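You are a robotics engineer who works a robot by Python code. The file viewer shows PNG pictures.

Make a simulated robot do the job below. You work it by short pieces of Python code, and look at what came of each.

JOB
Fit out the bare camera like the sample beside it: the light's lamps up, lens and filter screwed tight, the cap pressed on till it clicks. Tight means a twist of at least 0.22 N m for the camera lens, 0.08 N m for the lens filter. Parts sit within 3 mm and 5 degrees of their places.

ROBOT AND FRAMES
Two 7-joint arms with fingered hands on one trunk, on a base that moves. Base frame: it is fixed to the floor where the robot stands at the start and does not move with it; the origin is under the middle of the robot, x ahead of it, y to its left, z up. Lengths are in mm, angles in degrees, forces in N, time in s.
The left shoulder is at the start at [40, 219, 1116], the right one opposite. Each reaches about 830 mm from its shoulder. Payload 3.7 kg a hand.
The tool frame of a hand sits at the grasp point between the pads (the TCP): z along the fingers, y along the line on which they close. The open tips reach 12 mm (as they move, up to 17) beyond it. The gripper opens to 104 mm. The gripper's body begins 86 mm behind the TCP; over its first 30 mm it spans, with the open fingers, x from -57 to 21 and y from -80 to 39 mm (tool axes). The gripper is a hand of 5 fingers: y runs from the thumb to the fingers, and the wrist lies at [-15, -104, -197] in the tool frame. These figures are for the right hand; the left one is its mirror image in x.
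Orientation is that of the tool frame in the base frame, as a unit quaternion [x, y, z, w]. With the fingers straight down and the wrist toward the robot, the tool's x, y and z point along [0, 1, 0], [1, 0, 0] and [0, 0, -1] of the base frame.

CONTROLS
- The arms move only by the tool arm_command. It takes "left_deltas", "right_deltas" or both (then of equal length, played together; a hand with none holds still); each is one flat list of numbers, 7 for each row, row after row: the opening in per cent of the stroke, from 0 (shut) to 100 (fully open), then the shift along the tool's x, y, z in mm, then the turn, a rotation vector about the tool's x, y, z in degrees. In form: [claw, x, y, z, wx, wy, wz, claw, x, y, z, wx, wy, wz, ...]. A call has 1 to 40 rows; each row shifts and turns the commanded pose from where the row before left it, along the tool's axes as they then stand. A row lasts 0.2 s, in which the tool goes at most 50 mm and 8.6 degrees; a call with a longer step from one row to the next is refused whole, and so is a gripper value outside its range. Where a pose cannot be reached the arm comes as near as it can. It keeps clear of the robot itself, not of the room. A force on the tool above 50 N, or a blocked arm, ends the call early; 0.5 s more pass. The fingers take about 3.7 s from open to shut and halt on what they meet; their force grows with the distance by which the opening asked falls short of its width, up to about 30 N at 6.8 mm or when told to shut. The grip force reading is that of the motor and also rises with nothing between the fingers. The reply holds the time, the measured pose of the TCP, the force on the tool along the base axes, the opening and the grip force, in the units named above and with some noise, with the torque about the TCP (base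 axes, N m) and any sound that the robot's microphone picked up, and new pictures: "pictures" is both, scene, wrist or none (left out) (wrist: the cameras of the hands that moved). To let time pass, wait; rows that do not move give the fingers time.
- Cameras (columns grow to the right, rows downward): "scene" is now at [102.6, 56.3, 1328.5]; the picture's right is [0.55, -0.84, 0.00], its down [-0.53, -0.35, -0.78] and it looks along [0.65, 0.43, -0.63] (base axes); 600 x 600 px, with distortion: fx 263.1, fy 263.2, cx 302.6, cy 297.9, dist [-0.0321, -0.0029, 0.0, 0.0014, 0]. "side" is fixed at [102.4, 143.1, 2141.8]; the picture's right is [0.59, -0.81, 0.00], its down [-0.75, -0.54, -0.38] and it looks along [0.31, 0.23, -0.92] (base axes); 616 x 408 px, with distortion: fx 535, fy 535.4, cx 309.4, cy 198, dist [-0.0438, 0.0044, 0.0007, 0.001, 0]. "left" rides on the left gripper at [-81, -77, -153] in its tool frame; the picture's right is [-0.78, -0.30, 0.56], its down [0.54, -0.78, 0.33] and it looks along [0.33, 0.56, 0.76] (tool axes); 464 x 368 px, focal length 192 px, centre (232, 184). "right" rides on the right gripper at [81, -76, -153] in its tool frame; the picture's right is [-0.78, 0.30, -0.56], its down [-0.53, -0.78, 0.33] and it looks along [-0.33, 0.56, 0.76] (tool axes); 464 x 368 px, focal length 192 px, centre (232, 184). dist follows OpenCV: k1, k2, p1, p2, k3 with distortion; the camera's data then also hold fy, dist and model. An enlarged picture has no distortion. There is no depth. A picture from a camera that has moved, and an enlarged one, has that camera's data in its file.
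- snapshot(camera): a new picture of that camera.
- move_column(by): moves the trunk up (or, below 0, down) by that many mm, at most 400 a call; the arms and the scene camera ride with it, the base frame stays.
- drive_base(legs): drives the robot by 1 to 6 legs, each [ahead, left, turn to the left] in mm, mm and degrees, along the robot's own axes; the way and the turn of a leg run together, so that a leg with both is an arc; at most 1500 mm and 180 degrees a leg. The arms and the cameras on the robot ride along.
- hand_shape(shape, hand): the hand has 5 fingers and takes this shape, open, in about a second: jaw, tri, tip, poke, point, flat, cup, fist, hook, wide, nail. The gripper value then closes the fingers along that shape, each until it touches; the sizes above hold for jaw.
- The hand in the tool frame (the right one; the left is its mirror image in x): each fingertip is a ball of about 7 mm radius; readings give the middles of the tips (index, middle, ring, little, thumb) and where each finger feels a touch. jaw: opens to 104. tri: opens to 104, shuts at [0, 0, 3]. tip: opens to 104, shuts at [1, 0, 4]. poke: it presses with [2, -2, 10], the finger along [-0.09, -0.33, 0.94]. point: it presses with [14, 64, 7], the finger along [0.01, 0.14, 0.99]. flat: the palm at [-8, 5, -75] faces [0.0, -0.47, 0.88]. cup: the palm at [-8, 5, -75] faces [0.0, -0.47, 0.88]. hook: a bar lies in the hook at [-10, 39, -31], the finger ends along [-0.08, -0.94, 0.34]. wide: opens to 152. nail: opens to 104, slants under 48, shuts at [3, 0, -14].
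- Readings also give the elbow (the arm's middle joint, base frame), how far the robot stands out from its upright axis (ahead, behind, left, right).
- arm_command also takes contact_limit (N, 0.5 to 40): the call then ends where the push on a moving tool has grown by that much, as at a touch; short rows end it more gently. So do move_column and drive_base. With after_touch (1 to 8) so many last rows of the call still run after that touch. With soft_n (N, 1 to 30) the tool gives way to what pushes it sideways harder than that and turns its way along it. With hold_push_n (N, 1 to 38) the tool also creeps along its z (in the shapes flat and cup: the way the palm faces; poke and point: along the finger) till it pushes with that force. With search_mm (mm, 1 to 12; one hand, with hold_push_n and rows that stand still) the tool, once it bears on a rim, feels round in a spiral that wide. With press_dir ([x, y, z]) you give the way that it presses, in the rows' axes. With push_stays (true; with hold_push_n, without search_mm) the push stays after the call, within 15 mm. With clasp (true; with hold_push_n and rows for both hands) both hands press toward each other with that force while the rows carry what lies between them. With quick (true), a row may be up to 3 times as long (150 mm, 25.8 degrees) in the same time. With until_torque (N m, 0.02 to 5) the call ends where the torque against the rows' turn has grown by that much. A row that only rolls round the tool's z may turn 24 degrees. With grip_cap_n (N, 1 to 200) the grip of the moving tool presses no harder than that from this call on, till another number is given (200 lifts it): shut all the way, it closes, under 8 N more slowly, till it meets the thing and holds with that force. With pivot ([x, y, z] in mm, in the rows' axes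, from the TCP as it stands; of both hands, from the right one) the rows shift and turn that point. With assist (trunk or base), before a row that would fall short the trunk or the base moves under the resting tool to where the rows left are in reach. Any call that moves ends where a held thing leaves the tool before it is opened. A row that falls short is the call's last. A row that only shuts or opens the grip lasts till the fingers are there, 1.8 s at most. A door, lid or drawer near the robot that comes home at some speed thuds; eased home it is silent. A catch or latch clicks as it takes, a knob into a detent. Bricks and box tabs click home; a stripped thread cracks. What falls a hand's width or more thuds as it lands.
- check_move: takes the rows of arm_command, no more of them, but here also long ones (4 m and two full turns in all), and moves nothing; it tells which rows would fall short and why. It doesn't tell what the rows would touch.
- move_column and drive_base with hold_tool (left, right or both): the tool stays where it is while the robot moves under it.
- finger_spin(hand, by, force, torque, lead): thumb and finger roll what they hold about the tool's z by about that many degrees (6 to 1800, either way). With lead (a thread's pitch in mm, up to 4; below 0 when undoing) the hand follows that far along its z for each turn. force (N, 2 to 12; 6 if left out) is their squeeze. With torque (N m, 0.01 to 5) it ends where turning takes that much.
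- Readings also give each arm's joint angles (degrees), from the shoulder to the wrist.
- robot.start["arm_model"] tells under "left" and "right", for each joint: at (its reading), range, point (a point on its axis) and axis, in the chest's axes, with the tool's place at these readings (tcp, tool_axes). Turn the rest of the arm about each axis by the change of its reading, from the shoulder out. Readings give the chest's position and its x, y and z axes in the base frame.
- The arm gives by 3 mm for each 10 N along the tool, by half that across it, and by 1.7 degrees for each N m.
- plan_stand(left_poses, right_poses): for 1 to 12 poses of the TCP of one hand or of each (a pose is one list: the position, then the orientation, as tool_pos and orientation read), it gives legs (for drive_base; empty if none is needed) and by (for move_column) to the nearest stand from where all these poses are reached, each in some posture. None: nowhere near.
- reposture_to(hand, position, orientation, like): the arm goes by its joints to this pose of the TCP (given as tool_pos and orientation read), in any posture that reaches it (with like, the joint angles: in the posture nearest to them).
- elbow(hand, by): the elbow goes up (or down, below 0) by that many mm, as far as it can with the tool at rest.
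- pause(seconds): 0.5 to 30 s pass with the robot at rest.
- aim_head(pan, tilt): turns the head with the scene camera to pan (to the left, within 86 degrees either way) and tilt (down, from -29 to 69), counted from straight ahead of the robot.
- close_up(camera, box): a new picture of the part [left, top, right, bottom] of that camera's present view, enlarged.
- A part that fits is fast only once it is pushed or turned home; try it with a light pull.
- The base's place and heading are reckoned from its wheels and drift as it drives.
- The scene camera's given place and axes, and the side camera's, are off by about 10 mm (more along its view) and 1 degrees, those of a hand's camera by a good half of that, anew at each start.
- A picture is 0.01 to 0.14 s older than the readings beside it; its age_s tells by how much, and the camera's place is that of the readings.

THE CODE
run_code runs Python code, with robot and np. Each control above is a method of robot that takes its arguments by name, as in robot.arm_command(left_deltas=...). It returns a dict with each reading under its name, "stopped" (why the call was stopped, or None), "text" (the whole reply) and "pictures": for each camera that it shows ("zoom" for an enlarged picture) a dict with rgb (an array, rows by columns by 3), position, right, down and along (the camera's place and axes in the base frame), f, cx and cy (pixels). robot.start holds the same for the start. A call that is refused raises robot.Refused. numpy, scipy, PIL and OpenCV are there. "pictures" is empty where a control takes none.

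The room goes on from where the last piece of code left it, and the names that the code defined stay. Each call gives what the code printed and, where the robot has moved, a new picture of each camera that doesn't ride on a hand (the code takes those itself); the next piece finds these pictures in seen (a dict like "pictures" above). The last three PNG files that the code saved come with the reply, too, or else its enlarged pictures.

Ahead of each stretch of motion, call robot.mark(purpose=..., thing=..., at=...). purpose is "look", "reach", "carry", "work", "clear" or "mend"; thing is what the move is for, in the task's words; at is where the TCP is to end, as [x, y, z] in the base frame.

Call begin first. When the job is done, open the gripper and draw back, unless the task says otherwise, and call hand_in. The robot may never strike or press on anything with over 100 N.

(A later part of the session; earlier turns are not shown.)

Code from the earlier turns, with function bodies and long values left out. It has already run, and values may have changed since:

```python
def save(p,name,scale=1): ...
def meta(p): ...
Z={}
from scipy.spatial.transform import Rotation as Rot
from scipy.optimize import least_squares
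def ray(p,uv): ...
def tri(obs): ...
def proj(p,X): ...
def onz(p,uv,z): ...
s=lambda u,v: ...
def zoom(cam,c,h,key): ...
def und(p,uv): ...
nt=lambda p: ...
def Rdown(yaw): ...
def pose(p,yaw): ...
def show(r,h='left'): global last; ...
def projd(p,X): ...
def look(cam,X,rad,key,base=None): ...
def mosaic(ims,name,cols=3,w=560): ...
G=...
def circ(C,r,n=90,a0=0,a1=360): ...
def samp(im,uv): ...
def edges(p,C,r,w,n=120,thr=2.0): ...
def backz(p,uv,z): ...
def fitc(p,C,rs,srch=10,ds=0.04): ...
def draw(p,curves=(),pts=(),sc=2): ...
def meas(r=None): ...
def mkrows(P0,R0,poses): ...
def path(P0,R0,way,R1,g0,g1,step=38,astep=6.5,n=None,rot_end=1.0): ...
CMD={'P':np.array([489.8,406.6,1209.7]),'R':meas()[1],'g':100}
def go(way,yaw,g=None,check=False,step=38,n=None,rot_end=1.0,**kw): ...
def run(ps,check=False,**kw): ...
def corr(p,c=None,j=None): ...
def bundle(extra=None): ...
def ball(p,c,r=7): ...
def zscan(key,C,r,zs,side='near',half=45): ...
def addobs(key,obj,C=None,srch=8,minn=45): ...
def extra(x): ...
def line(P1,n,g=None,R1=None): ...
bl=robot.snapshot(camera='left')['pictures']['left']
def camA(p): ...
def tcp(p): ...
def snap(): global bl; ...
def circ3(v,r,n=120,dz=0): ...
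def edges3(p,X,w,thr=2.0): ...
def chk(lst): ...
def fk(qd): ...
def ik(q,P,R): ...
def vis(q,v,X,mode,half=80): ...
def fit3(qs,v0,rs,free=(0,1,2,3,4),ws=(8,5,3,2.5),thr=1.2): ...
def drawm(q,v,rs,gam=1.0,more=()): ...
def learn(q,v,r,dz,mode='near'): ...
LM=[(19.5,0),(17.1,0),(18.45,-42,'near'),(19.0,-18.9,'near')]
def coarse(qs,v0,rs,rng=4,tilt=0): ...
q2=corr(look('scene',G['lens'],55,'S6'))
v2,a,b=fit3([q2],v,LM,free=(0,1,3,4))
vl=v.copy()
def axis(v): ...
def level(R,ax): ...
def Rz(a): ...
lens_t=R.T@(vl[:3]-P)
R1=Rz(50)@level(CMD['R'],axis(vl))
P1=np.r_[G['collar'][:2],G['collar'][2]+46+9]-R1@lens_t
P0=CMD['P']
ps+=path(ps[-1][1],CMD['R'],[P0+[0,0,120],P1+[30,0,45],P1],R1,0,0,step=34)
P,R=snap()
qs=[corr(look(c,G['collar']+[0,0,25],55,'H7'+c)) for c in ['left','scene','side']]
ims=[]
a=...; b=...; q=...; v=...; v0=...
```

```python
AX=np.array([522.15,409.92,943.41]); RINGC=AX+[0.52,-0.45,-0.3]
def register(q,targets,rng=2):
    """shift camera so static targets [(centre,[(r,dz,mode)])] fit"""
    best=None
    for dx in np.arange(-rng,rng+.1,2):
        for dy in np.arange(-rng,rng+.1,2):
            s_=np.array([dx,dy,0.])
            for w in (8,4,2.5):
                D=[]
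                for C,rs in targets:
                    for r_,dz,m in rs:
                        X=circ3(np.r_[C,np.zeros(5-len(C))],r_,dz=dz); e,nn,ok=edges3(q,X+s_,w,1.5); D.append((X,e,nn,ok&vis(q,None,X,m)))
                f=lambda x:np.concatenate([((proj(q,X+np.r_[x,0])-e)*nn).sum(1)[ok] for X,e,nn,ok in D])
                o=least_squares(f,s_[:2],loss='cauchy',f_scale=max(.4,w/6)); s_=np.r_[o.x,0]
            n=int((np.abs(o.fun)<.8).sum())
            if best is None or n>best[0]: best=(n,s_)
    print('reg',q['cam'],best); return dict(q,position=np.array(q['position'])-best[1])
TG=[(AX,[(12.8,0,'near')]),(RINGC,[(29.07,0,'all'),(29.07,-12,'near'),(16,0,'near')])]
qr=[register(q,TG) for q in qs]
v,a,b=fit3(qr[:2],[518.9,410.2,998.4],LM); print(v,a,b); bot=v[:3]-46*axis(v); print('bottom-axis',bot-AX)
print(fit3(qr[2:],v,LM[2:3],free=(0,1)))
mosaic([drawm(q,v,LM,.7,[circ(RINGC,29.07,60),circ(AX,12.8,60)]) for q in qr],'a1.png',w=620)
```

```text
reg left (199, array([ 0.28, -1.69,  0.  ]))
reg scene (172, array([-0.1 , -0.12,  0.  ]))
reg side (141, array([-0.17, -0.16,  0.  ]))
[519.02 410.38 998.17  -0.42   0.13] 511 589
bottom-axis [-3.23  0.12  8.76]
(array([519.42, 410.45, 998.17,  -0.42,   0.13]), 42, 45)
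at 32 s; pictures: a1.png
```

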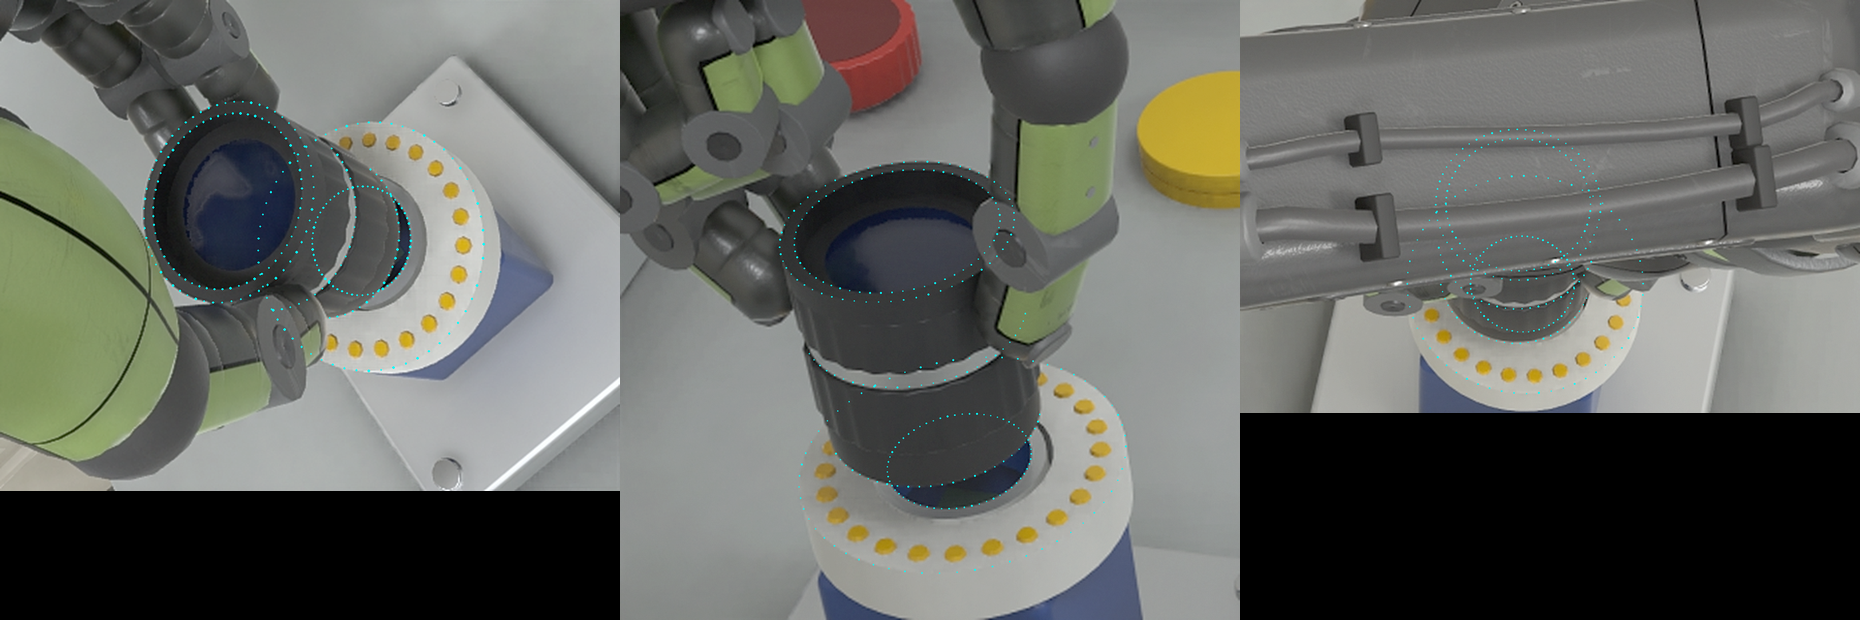

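```python
def run(ps,check=False,**kw):
    rows=mkrows(CMD['P'],CMD['R'],ps)
    c=robot.check_move(left_deltas=rows)
    if check: print(len(ps),c['text']); return c
    if 'short' in c['text']: raise RuntimeError(c['text'])
    r=robot.arm_command(left_deltas=rows,**kw); show(r)
    P,R=meas(r)
    if r['stopped']:
        CMD['P']=P; CMD['R']=R if 'until_torque' in kw or np.degrees(Rot.from_matrix(R@ps[-1][2].T).magnitude())>1 else ps[-1][2]
    else:
        CMD['P'],CMD['R']=ps[-1][1].copy(),ps[-1][2]
        if 'hold_push_n' in kw: CMD['P'][2]=P[2]
    CMD['g']=ps[-1][0]
    print('  err',(P-ps[-1][1]).round(1),np.degrees(Rot.from_matrix(R@ps[-1][2].T).as_rotvec()).round(2),'yaw',round(np.degrees(np.arctan2(R[1,1],R[0,1])),1))
    return r
def lenspose(v0,cams=('left','scene')):
    global qr
    qr=[register(corr(look(c,AX+[0,0,22],52,'H'+c)),TG[1:]) for c in cams]
    v,a,b=fit3(qr,v0,LM,ws=(12,8,5,3,2.5)); print('lens',v,a,b,'top-axis',v[:3]-AX,'bottom-axis',v[:3]-46*axis(v)-AX)
    mosaic([drawm(q,v,LM,.7,[circ(RINGC,29.07,60)]) for q in qr],'a1.png',w=700); return v
P0=CMD['P'].copy(); R0=level(CMD['R'],axis(v*[1,1,1,.8,.8]))
ps=[(0,P0+[3.1*min(1,d/4),-0.35*min(1,d/4),-d],R0) for d in [2,4,6,7.5,8.5,9.5,10.5,11.5,12.5,13.5]]
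r=run(ps,contact_limit=2.5); P,R=snap()
v=lenspose(np.r_[AX[:2],P[2]+6.6])
```

```text
t 34.4 stopped stopped in row 8 (left hand): the force on the tool changed by as much as was asked; the commanded pose now lies on the row's line, as far along as the tool got
  tool_pos [522.9, 410.0, 981.3]
  orientation [-0.086, 0.996, -0.006, 0.002]
  contact_force [-1.3, -1.5, -1.2]
  torque [0.01, -0.01, -0.05]
  grip_width 29.9
  grasp_force 18.1
  fingertips [[-8.0, 21.6, 3.9], [10.0, 21.9, 4.7], [25.3, -3.9, -65.7], [36.3, -4.7, -71.6], [0.1, -23.8, 3.0]]
  joint angles [-31.4, 130.0, 25.9, 113.2, 93.9, -95.2, 141.2]
  elbow [294.4, 456.5, 1286.7]
  * left_touch [[-7.0, 18.2, 3.9], [8.2, 16.4, 4.0], None, None, [-0.4, -20.2, 3.0]]
  * left joints allow a turn about the tool's z of [290.0, -60.0]
  * stopped in row 8 (left hand) the force on the tool changed by as much as was asked; the commanded pose now lies on the row's line, as far along as the tool got
  elbow nt [ 455.  297. 1287.] base [128.7, 0.1, -0.2] chest [132.7, 2.7, 1114.3]
  err [-2.1  0.1  3.3] [-0.1   0.37 -0.13] yaw 99.9
TCP by cam [522.4 409.6 980.5] cmd [522.9 410.  981.3] rot err [-0.13  0.46  0.01]
reg left (109, array([ 0.31, -2.  ,  0.  ]))
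reg scene (113, array([0.03, 0.17, 0.  ]))
lens [522.31 410.12 988.15   0.1    0.11] 476 578 top-axis [ 0.16  0.2  44.74] bottom-axis [ 0.07  0.28 -1.26]
at 34 s; pictures: scene, side, a1.png
```

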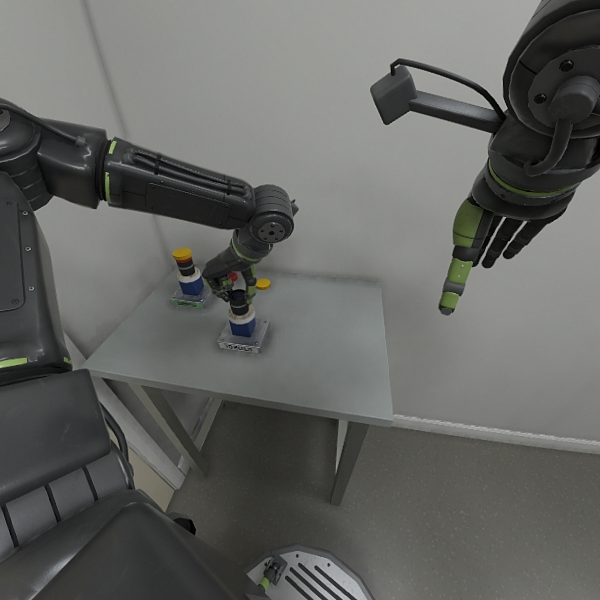

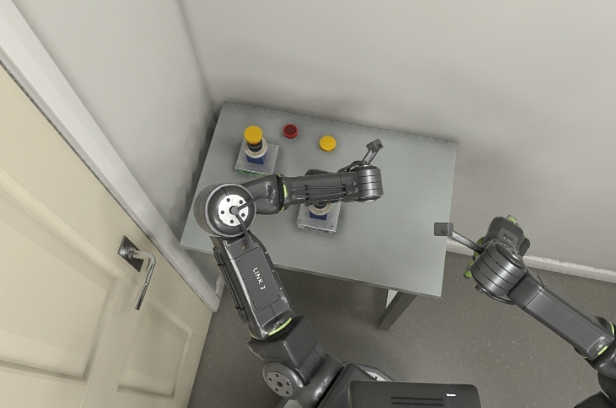

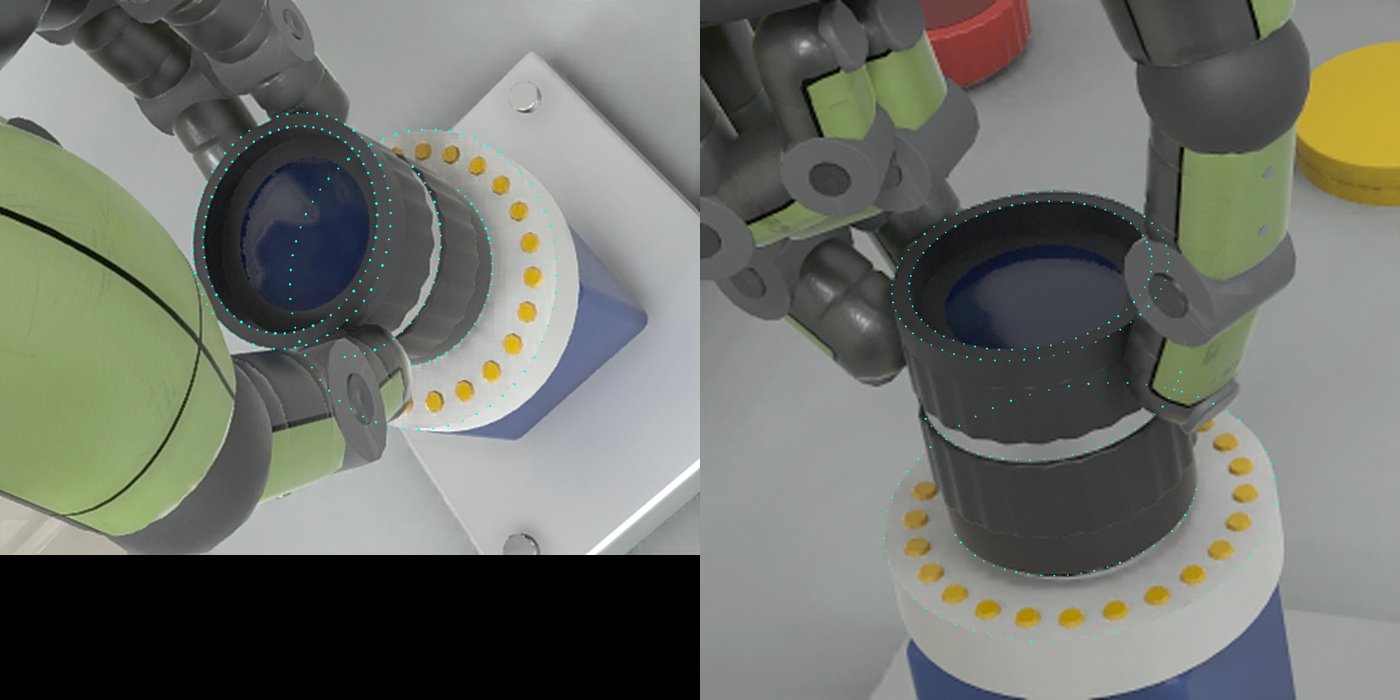

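```python
def turn(deg,stepd=8,g=None,dz=0,off=(0,0,0),ease=True):
    g=CMD['g'] if g is None else g
    n=int(np.ceil(abs(deg)/stepd)); w=np.ones(n)
    if ease and n>4: w=np.r_[.5,np.ones(n-1),.5]
    s_=np.cumsum(w)/w.sum(); c=CMD['P']+np.array(off)
    return [(g,c+Rz(-deg*u)@(CMD['P']-c)+[0,0,dz*u],Rz(-deg*u)@CMD['R']) for u in s_]
CMD['R']=R0; CMD['P']=np.array([522.6,409.8,980.9])
robot.mark(purpose='work',thing='camera lens',at=[522,410,979])
r=run(turn(150,8.4),hold_push_n=4,until_torque=0.16); P,R=snap()
v=lenspose(np.r_[AX[:2],987.3])
```

```text
t 38.8 stopped None
  tool_pos [523.1, 409.5, 980.6]
  orientation [0.939, 0.343, -0.005, -0.003]
  contact_force [-1.1, 0.4, 3.8]
  torque [0.01, 0.04, 0.02]
  grip_width 29.8
  grasp_force 17.5
  fingertips [[-8.0, 21.6, 3.9], [8.5, 21.0, 4.5], [25.3, -3.9, -65.7], [36.3, -4.7, -71.6], [-0.2, -25.3, 3.4]]
  joint angles [17.1, 73.7, 9.9, 102.6, 101.3, -90.0, -33.1]
  elbow [212.1, 523.9, 1037.6]
  * left_touch [[-7.3, 17.8, 4.1], [7.0, 17.0, 4.1], None, None, [-0.1, -20.0, 3.1]]
  * left joints allow a turn about the tool's z of [140.0, -210.0]
  elbow nt [ 407.  392. 1038.] base [128.8, 0.1, -0.2] chest [130.4, 1.8, 1115.3]
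  err [ 0.5 -0.3 -0.3] [-0.03 -0.2   0.14] yaw -49.9
TCP by cam [524.3 410.2 980.1] cmd [522.6 409.8 980.6] rot err [ 0.   -0.22 -0.01]
reg left (122, array([1.15, 1.33, 0.  ]))
reg scene (122, array([0.02, 0.17, 0.  ]))
lens [522.17 410.02 987.93  -0.02  -0.13] 554 620 top-axis [ 0.02  0.1  44.52] bottom-axis [ 0.12  0.08 -1.48]
at 39 s; pictures: scene, side, a1.png
```

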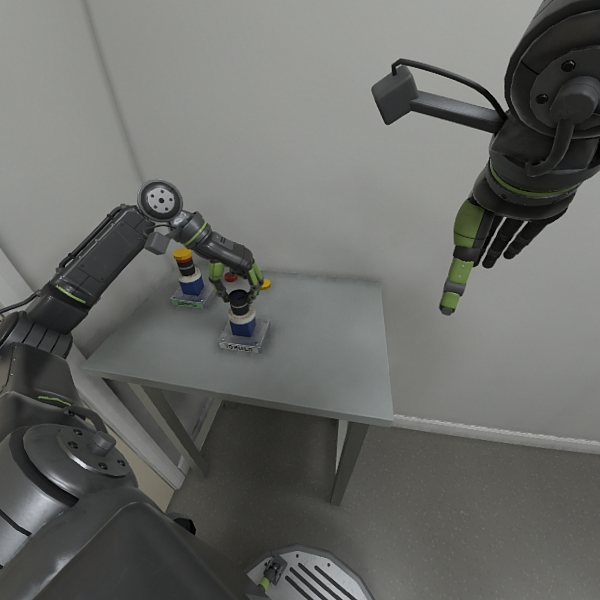

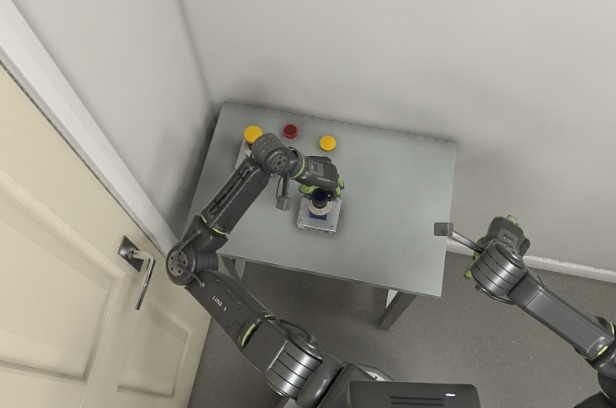

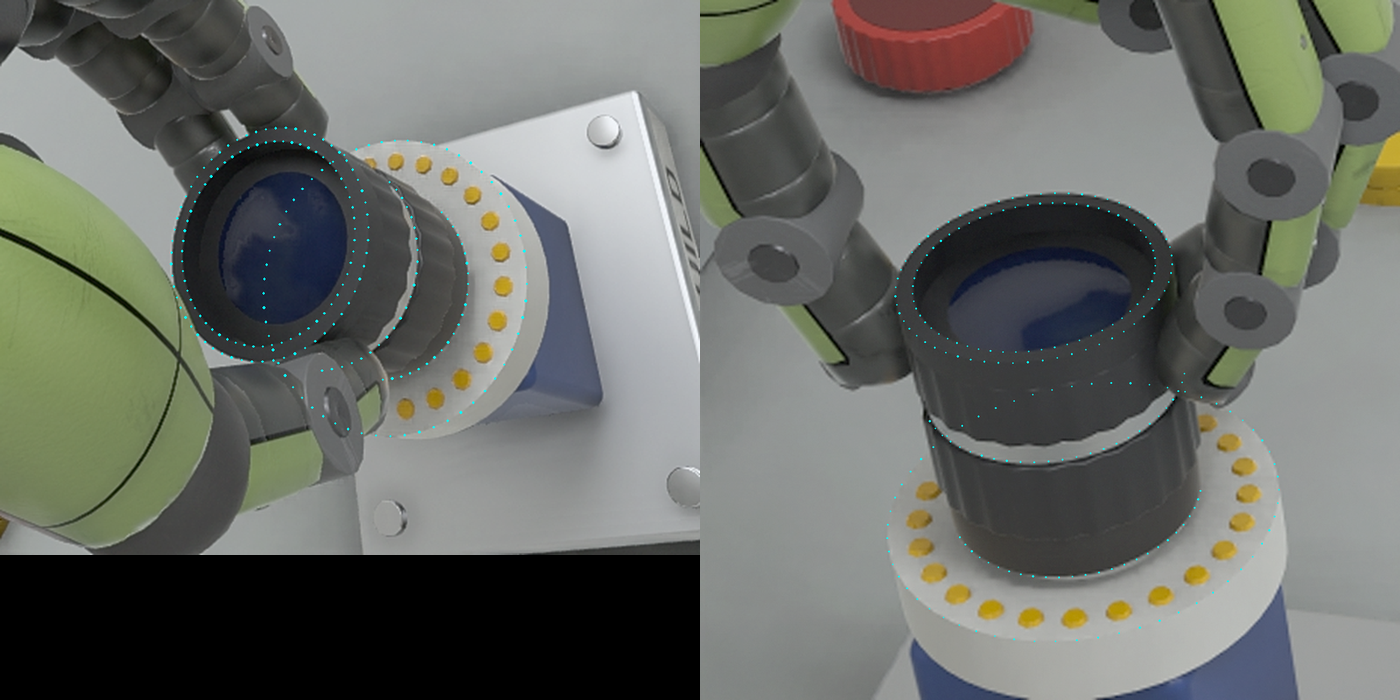

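```python
robot.mark(purpose='work',thing='camera lens',at=[523,410,978])
r=robot.hand_shape(shape='tip',hand='left'); show(r)
r=robot.finger_spin(hand='left',by=1500,force=8,torque=0.30,lead=0.8); show(r); print(r['text'][-600:])
P,R=snap(); v=lenspose(np.r_[AX[:2],986.5])
```

```text
t 39.7 stopped None
  tool_pos [531.1, 410.2, 966.0]
  orientation [0.94, 0.341, -0.014, -0.003]
  contact_force [18.9, -3.2, -24.3]
  torque [-0.13, 0.4, 0.0]
  grip_width 92.0
  grasp_force 0.1
  fingertips [[-0.2, 56.7, 3.6], [11.2, 10.4, -10.9], [25.8, -6.6, -59.1], [35.6, -8.0, -64.3], [-0.9, -57.0, 1.1]]
  joint angles [15.9, 72.9, 9.7, 102.6, 100.6, -89.5, -33.5]
  elbow [215.1, 521.5, 1034.1]
  * left_touch [None, [8.5, 5.4, -6.0], None, None, None]
  elbow nt [ 409.  389. 1034.] base [129.3, -0.0, -0.3] chest [138.7, 4.3, 1112.9]
t 103.6 stopped None
  tool_pos [524.2, 408.7, 977.7]
  orientation [0.939, 0.343, -0.006, -0.003]
  contact_force [8.2, -3.7, -3.0]
  torque [0.02, 0.06, -0.02]
  grip_width 33.0
  grasp_force 0.0
  fingertips [[-10.1, 24.2, 4.7], [13.4, 19.5, -6.9], [25.0, -5.9, -59.5], [35.7, -7.3, -65.2], [10.0, -29.2, 4.2]]
  joint angles [16.5, 73.6, 10.0, 102.7, 101.1, -89.7, -33.2]
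  elbow [213.1, 523.8, 1039.3]
  * left_mean force [23.9, -0.87, -20.58]
  * left_touch [None, [8.8, 14.8, -1.0], None, None, None]
  * right_mean force [0.01, -0.06, -0.01]
  * fingers rolled 1016.0
  * strokes 30
  elbow nt [ 408.  392. 1039.] base [128.8, 0.1, -0.2] chest [131.6, 2.5, 1114.4]
]
right_grip_width: 103.9
right_grasp_force: 0.1
right_shape: jaw
right_fingertips: [[5.8, 57.5, 2.5], [-11.3, 59.0, 3.5], [-28.3, 58.7, -0.4], [-42.6, 56.9, -19.1], [-0.7, -58.4, 1.3]]
right_joint angles: [117.4, 8.9, -74.9, 94.8, -98.5, 104.2, -96.4]
right_elbow: [446.2, -251.1, 1262.3]
trunk travel left (down, up): [-352.0, 119.0]
robot x, y, heading: [128.8, 0.1, -0.2]
stands out: [500.0, 373.0, 591.0, 307.0]
chest position: [131.6, 2.5, 1114.4]
chest axes: [[1.0, -0.0002, -0.0016], [0.0002, 1.0, -0.002], [0.0016, 0.002, 1.0]]
head pan, tilt: [33.3, 38.9]
fingers rolled: 1016.0
strokes: 30
TCP by cam [527.7 408.5 975.6] cmd [522.6 409.8 980.6] rot err [0.01 0.05 0.04]
reg left (118, array([0.11, 0.55, 0.  ]))
reg scene (107, array([ 0.43, -0.63,  0.  ]))
lens [522.3  410.06 985.05   0.     0.03] 574 642 top-axis [ 0.15  0.14 41.64] bottom-axis [ 0.12  0.14 -4.36]
at 104 s; pictures: scene, side, a1.png
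```

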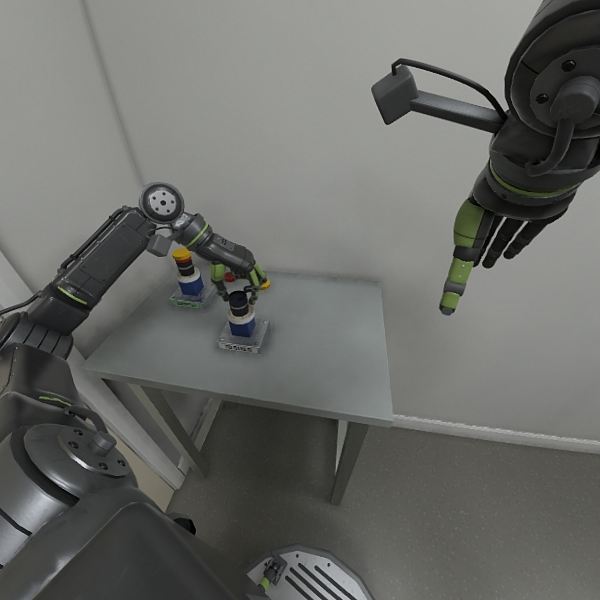

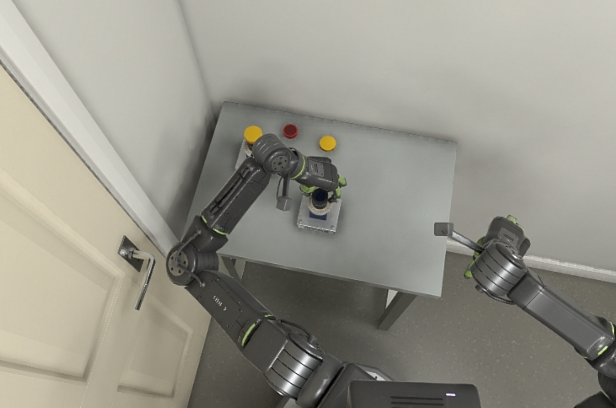

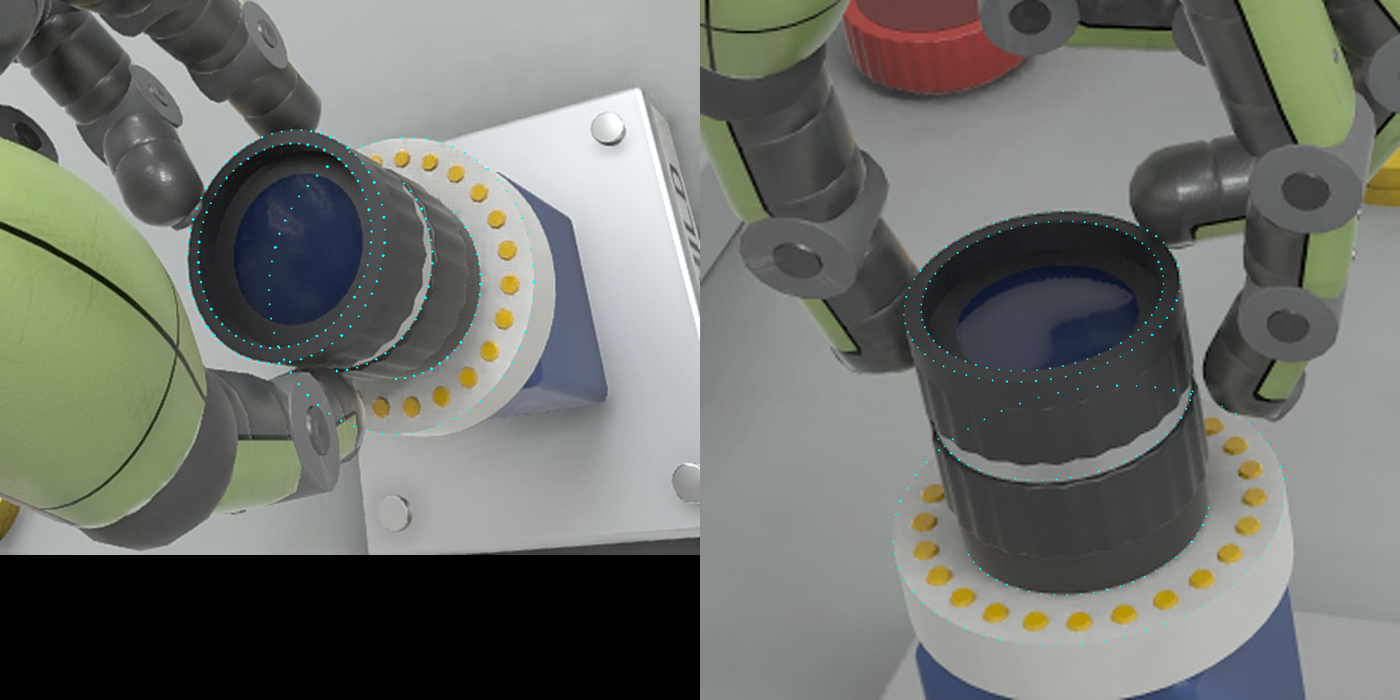

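```python
robot.mark(purpose='mend',thing='camera lens',at=[523,410,978])
r=robot.hand_shape(shape='tri',hand='left'); show(r); CMD['g']=100
P,R=snap(); v=lenspose(np.r_[AX[:2],985.2],cams=('left','scene','side'))
# sample: lens band relative to its ring
qs=[corr(Z['z3']),corr(look('scene',G['scap']-[0,0,45],55,'tmp')),corr(Z['D2_scap'])]
w,a,b=fit3(qs,G['scap']-[0,0,61.3],[(29.07,0,'near'),(29.07,-12,'near')],free=(0,1,2)); print('sample ring',w,a,b)
u,a,b=fit3(qs,G['scap']-[0,0,19.3],LM[2:],free=(0,1,2)); print('sample lens',u,a,b)
u,a,b=fit3([qs[0],qs[2]],G['scap'],[(22,0)],free=(0,1,2)); print('sample cap',u,a,b)
u,a,b=fit3(qr[1:],v[:3],LM[2:],free=(0,1,2)); print('own lens',u,a,b)
```

```text
t 104.6 stopped None
  tool_pos [520.0, 413.6, 989.5]
  orientation [0.938, 0.346, 0.005, 0.0]
  contact_force [-5.3, 11.0, 21.9]
  torque [-0.19, -0.41, 0.15]
  grip_width 81.6
  grasp_force 0.1
  fingertips [[-9.1, 56.6, 4.1], [9.8, 24.4, -0.9], [24.6, -6.4, -55.8], [36.4, -9.9, -60.9], [-0.2, -55.2, 2.2]]
  joint angles [17.0, 74.1, 11.1, 102.6, 101.5, -90.1, -33.1]
  elbow [210.9, 525.2, 1042.4]
  * left_touch [None, [6.9, 21.8, 6.5], None, None, None]
  elbow nt [ 406.  394. 1042.] base [128.6, 0.3, -0.1] chest [126.9, 3.4, 1115.1]
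TCP by cam [524.4 409.3 976.3] cmd [522.6 409.8 980.6] rot err [-0.07 -0.05  0.  ]
reg left (118, array([-0.46, -1.01,  0.  ]))
reg scene (116, array([0.06, 0.11, 0.  ]))
reg side (131, array([-0.02, -0.01,  0.  ]))
lens [522.19 410.05 985.03   0.01  -0.17] 795 945 top-axis [ 0.04  0.13 41.62] bottom-axis [ 0.17  0.14 -4.38]
sample ring [553.38 632.87 942.77   0.     0.  ] 168 225
sample lens [553.54 633.18 984.46   0.     0.  ] 204 309
sample cap [ 553.45  633.01 1003.55    0.      0.  ] 205 237
own lens [522.32 410.1  985.06   0.     0.  ] 161 196
at 112 s; pictures: scene, side
```

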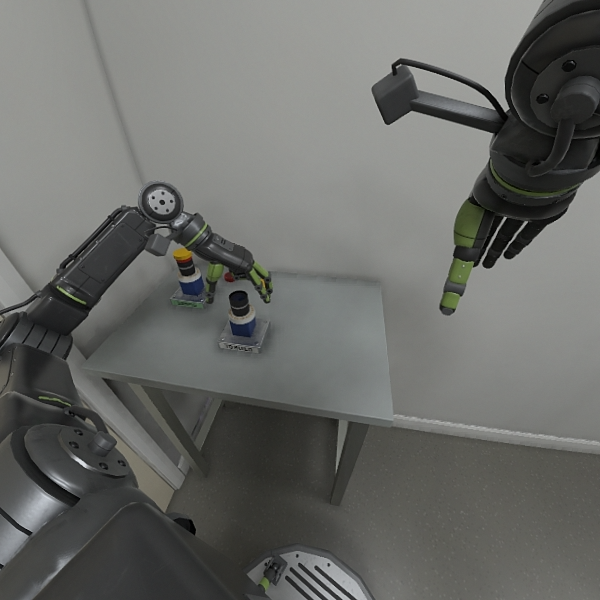

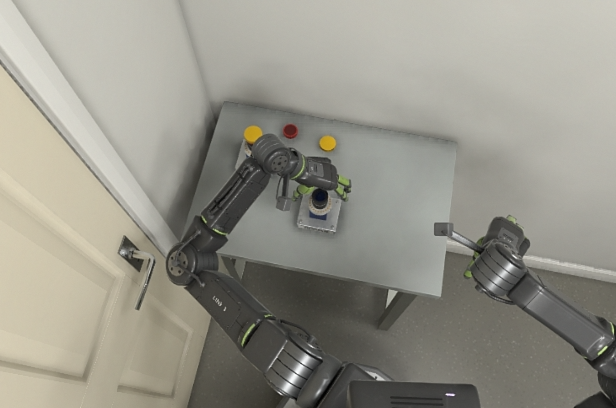

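```python
P,R=snap(); v=lenspose(np.r_[AX[:2],985.05])
q=corr(Z['Hleft']); u,a,b=fit3([q],v[:3],LM); print(u,R.T@(u[:3]-P))
print(robot.check_move(left_deltas=[100,0,0,0,0,0,0])['text'])
save(bl,'a2.png',2)
```

```text
TCP by cam [522.5 408.  976.5] cmd [522.6 409.8 980.6] rot err [ 0.07 -0.05  0.09]
reg left (126, array([-0.55, -1.05,  0.  ]))
reg scene (111, array([0.06, 0.1 , 0.  ]))
lens [522.22 410.1  984.99   0.03  -0.17] 509 617 top-axis [ 0.07  0.18 41.58] bottom-axis [ 0.21  0.2  -4.42]
[522.22 408.95 983.84  -0.03  -0.16] [ 0.35 -0.94 -7.31]
every row is in reach
left fingertips at the last pose, as now bent (base frame): [[554.0, 359.0, 974.0], [568.0, 371.0, 973.0], [538.0, 431.0, 1032.0], [546.0, 440.0, 1038.0], [485.0, 455.0, 977.0]]
at 118 s; pictures: scene, side, a1.png, a2.png
```

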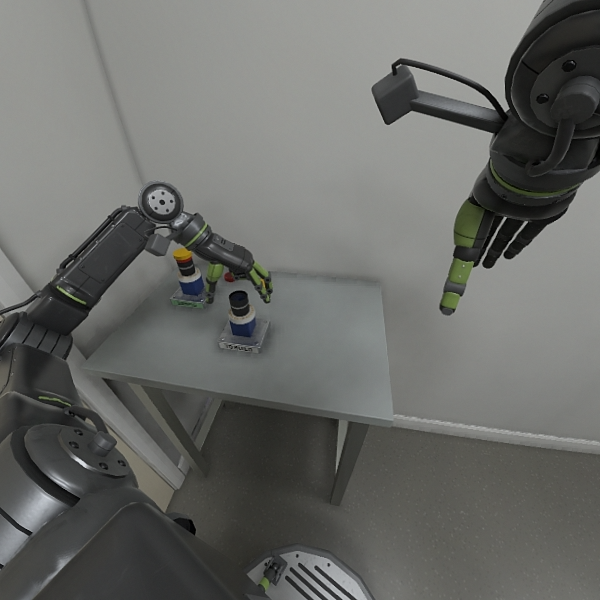

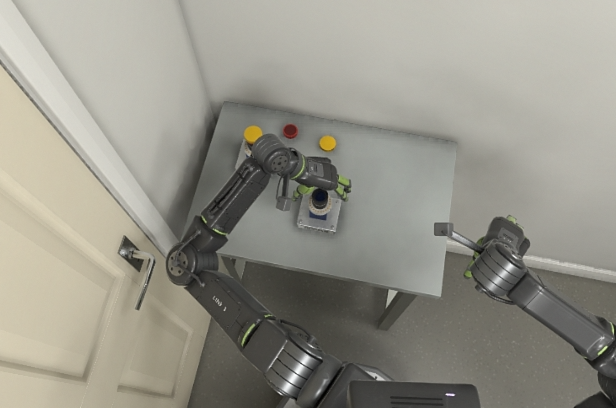

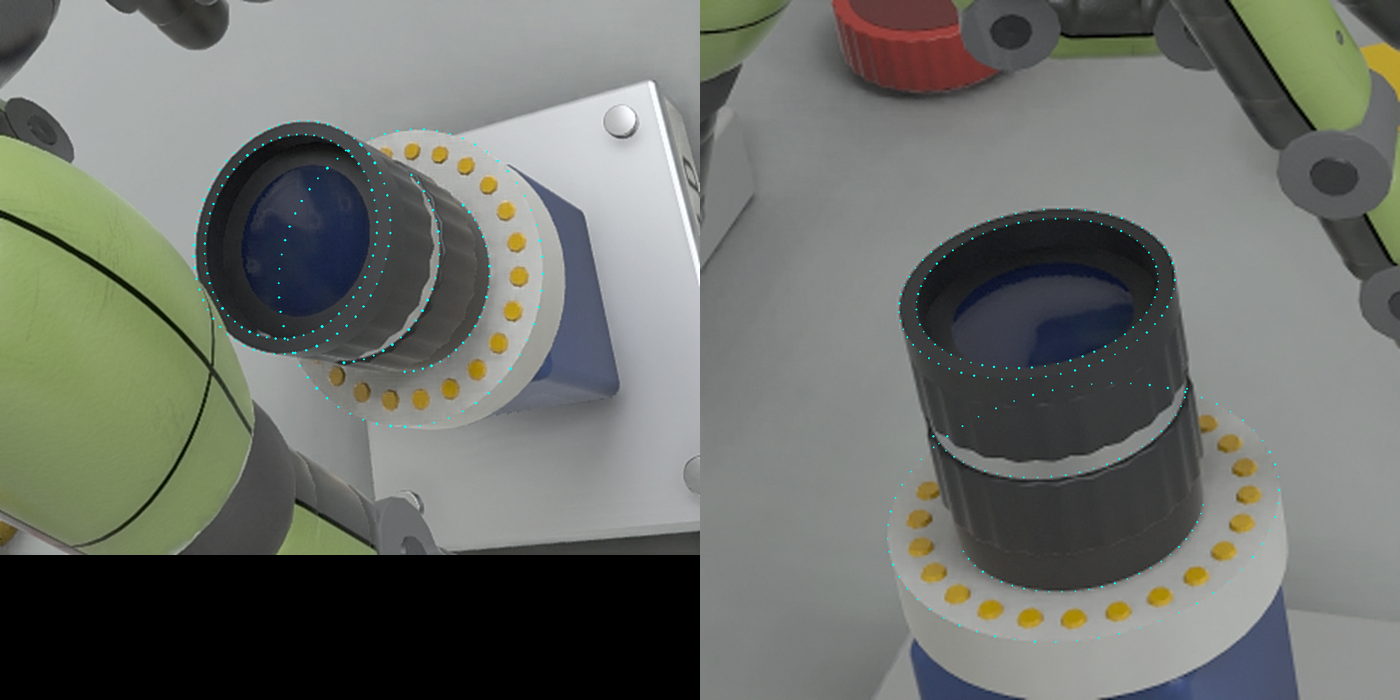

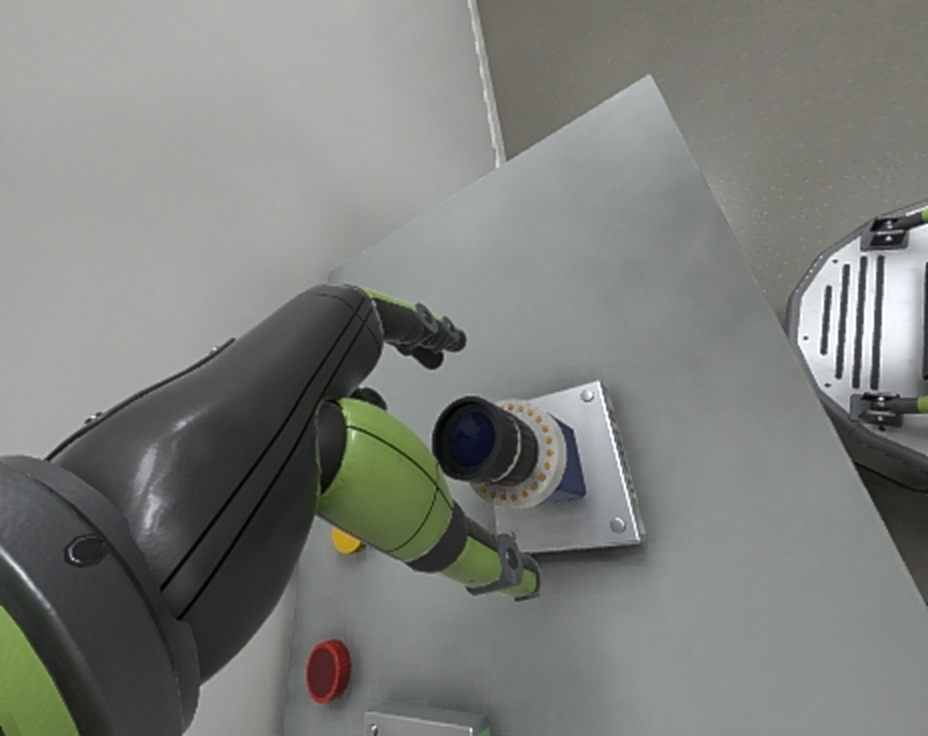

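```python
CMD['P']=np.array([522.9,409.2,977.5])
robot.mark(purpose='work',thing='camera lens',at=[522.7,409.8,978])
P1=np.array([522.7,409.8,977.8])
ps=[(90,P1,Rdown(-44))]+[(g,P1,Rdown(y)) for g,y in zip([80,70,62,56,52,52,52,52],[-32,-17,-1,15,31,45,55,60])]
r=run(ps); P,R=snap()
q=corr(look('left',AX+[0,0,30],45,'tmp',bl)); u,a,b=fit3([q],np.r_[AX[:2],984.5],LM,ws=(14,8,5,3)); print(u,a,b,R.T@(u[:3]-P))
r=run([(0,P1,CMD['R'])],grip_cap_n=18)
```

```text
t 121.6 stopped None
  tool_pos [524.2, 409.5, 977.3]
  orientation [0.255, 0.967, 0.0, -0.003]
  contact_force [-0.1, -0.1, -0.2]
  torque [0.03, 0.0, -0.03]
  grip_width 53.2
  grasp_force 0.0
  fingertips [[-8.9, 34.2, 3.7], [8.8, 33.9, 3.3], [24.6, -6.4, -55.8], [36.0, -8.2, -62.2], [-0.4, -34.9, 2.5]]
  joint angles [64.3, 75.0, -47.8, 126.0, 55.9, -116.2, 94.5]
  elbow [263.4, 523.1, 1086.9]
  * left joints allow a turn about the tool's z of [250.0, 0.0]
  elbow nt [ 453.  371. 1087.] base [128.8, 0.1, -0.2] chest [131.7, 2.1, 1114.7]
  err [ 1.5 -0.3 -0.5] [0.09 0.33 0.45] yaw 60.5
TCP by cam [523.6 410.1 977.1] cmd [522.7 409.8 977.8] rot err [0.1  0.33 0.43]
[521.54 409.37 984.06   0.15   0.07] 315 321 [ 1.49 -1.65 -6.95]
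t 123.3 stopped None
  tool_pos [523.9, 409.4, 977.6]
  orientation [0.257, 0.967, 0.0, -0.003]
  contact_force [-0.1, 0.3, 0.4]
  torque [0.04, -0.02, 0.03]
  grip_width 29.4
  grasp_force 17.9
  fingertips [[-9.9, 21.0, 4.3], [7.4, 22.1, 4.5], [25.4, -7.7, -62.0], [36.9, -8.0, -65.7], [1.1, -24.6, 3.0]]
  joint angles [64.2, 75.0, -47.6, 126.0, 55.9, -116.2, 94.3]
  elbow [263.4, 523.1, 1086.9]
  * left_mean force [-0.21, 0.33, 0.06]
  * left_touch [[-6.7, 17.2, 4.4], [7.5, 17.1, 3.3], None, None, [1.1, -20.2, 2.9]]
  * right_mean force [0.02, -0.29, 0.1]
  * left joints allow a turn about the tool's z of [250.0, 0.0]
  elbow nt [ 453.  371. 1087.] base [128.7, 0.1, -0.2] chest [131.5, 2.1, 1114.7]
  err [ 1.2 -0.4 -0.2] [0.09 0.33 0.23] yaw 60.2
at 123 s; pictures: scene, side, 258_zoom.png
```

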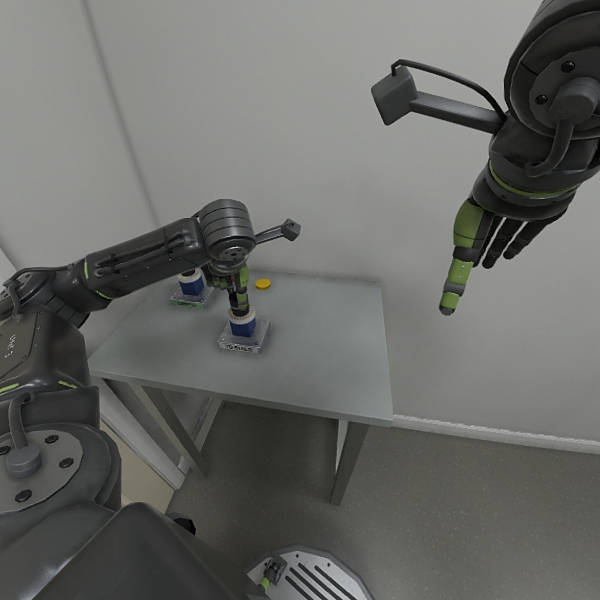

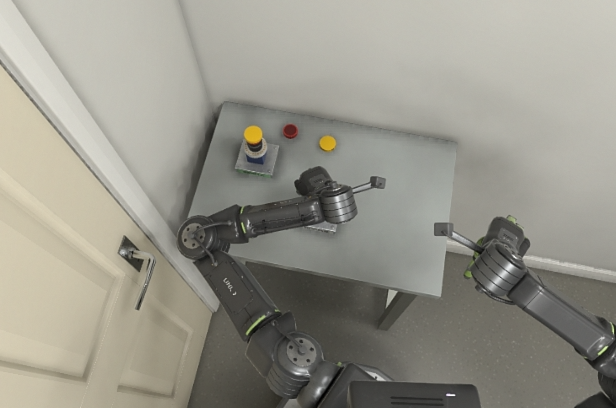

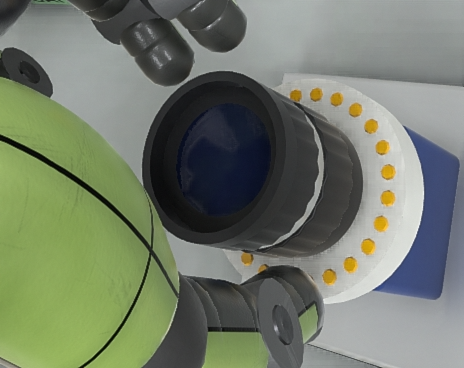

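```python
r=run(turn(100,3.2,dz=-0.25,ease=False),until_torque=0.27); P,R=snap()
print([l for l in r['text'].split('\n') if not l.startswith(('left_','right_'))])
```

```text
t 125.6 stopped stopped in row 6 (left hand): the torque grew by the amount asked; the commanded pose is now the measured one
  tool_pos [523.1, 409.5, 977.8]
  orientation [0.384, 0.923, 0.002, 0.0]
  contact_force [-0.1, 0.5, 0.9]
  torque [-0.03, 0.04, 0.25]
  grip_width 29.4
  grasp_force 18.3
  fingertips [[-9.9, 21.0, 4.3], [9.1, 21.2, 4.2], [24.5, -3.8, -65.2], [37.1, -6.6, -70.3], [-3.0, -24.7, 2.9]]
  joint angles [61.5, 82.6, -46.1, 128.5, 58.9, -101.7, 81.3]
  elbow [222.4, 528.9, 1100.3]
  * left_touch [[-6.7, 16.8, 5.1], [7.9, 16.9, 3.8], None, None, [-1.8, -20.5, 3.2]]
  * left joints allow a turn about the tool's z of [240.0, -20.0]
  * stopped in row 6 (left hand) the torque grew by the amount asked; the commanded pose is now the measured one
  elbow nt [ 418.  393. 1100.] base [128.8, 0.1, -0.2] chest [131.2, 2.2, 1114.7]
  err [ 0.4 -0.3  0.2] [ 0.11 -0.23 84.82] yaw 44.8
TCP by cam [522.3 409.5 978.1] cmd [523.1 409.5 977.8] rot err [-0.05  0.19 -0.07]
['time: 125.6', "left joints allow a turn about the tool's z of: [240.0, -20.0]", 'trunk travel left (down, up): [-353.0, 119.0]', 'robot x, y, heading: [128.8, 0.1, -0.2]', 'stands out: [500.0, 373.0, 604.0, 307.0]', 'chest position: [131.2, 2.2, 1114.7]', 'chest axes: [[1.0, -0.0001, -0.001], [0.0001, 1.0, -0.0019], [0.001, 0.0019, 1.0]]', 'head pan, tilt: [33.3, 38.9]', 'stopped in row 6 (left hand): the torque grew by the amount asked; the commanded pose is now the measured one']
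at 126 s; pictures: scene, side
```

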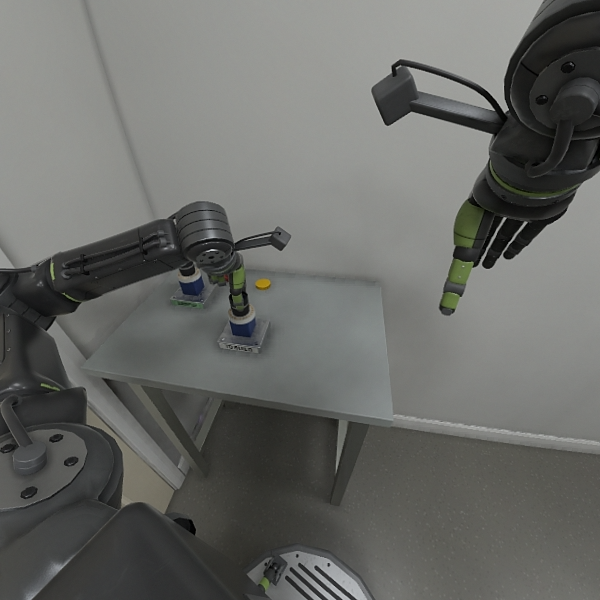

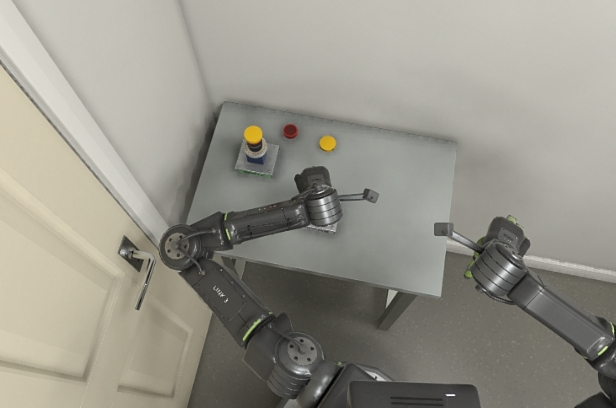

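```python
r=run(turn(4,1.4,ease=False),until_torque=0.1)
print([l for l in r['text'].split('\n') if not l.startswith(('left_','right_'))][-2:])
v=lenspose(np.r_[AX[:2],985.05])
```

```text
t 126.7 stopped None
  tool_pos [522.8, 409.5, 977.8]
  orientation [0.416, 0.91, 0.005, 0.001]
  contact_force [2.7, -0.5, 1.0]
  torque [-0.02, -0.01, 0.3]
  grip_width 29.5
  grasp_force 18.0
  fingertips [[-9.2, 21.9, 4.8], [9.1, 21.2, 4.2], [24.5, -3.8, -65.2], [37.1, -6.6, -70.3], [-2.7, -23.6, 2.8]]
  joint angles [60.7, 84.9, -45.9, 129.2, 59.8, -97.5, 78.1]
  elbow [212.8, 534.7, 1109.3]
  * left_touch [[-7.1, 17.7, 4.0], [8.0, 16.9, 3.9], None, None, [-2.7, -20.3, 3.3]]
  * left joints allow a turn about the tool's z of [230.0, -20.0]
  elbow nt [ 412.  402. 1109.] base [128.8, 0.1, -0.2] chest [131.9, 2.0, 1114.7]
  err [-0.3  0.   0. ] [ 0.27 -0.24  0.04] yaw 40.9
['chest axes: [[1.0, -0.0002, -0.0016], [0.0002, 1.0, -0.0018], [0.0016, 0.0018, 1.0]]', 'head pan, tilt: [33.3, 38.9]']
reg left (107, array([-0.88, -0.89,  0.  ]))
reg scene (99, array([-0.07,  0.06,  0.  ]))
lens [522.17 409.96 985.04   0.17  -0.14] 477 539 top-axis [ 0.02  0.04 41.63] bottom-axis [ 0.13  0.18 -4.37]
at 127 s; pictures: scene, side, a1.png
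```

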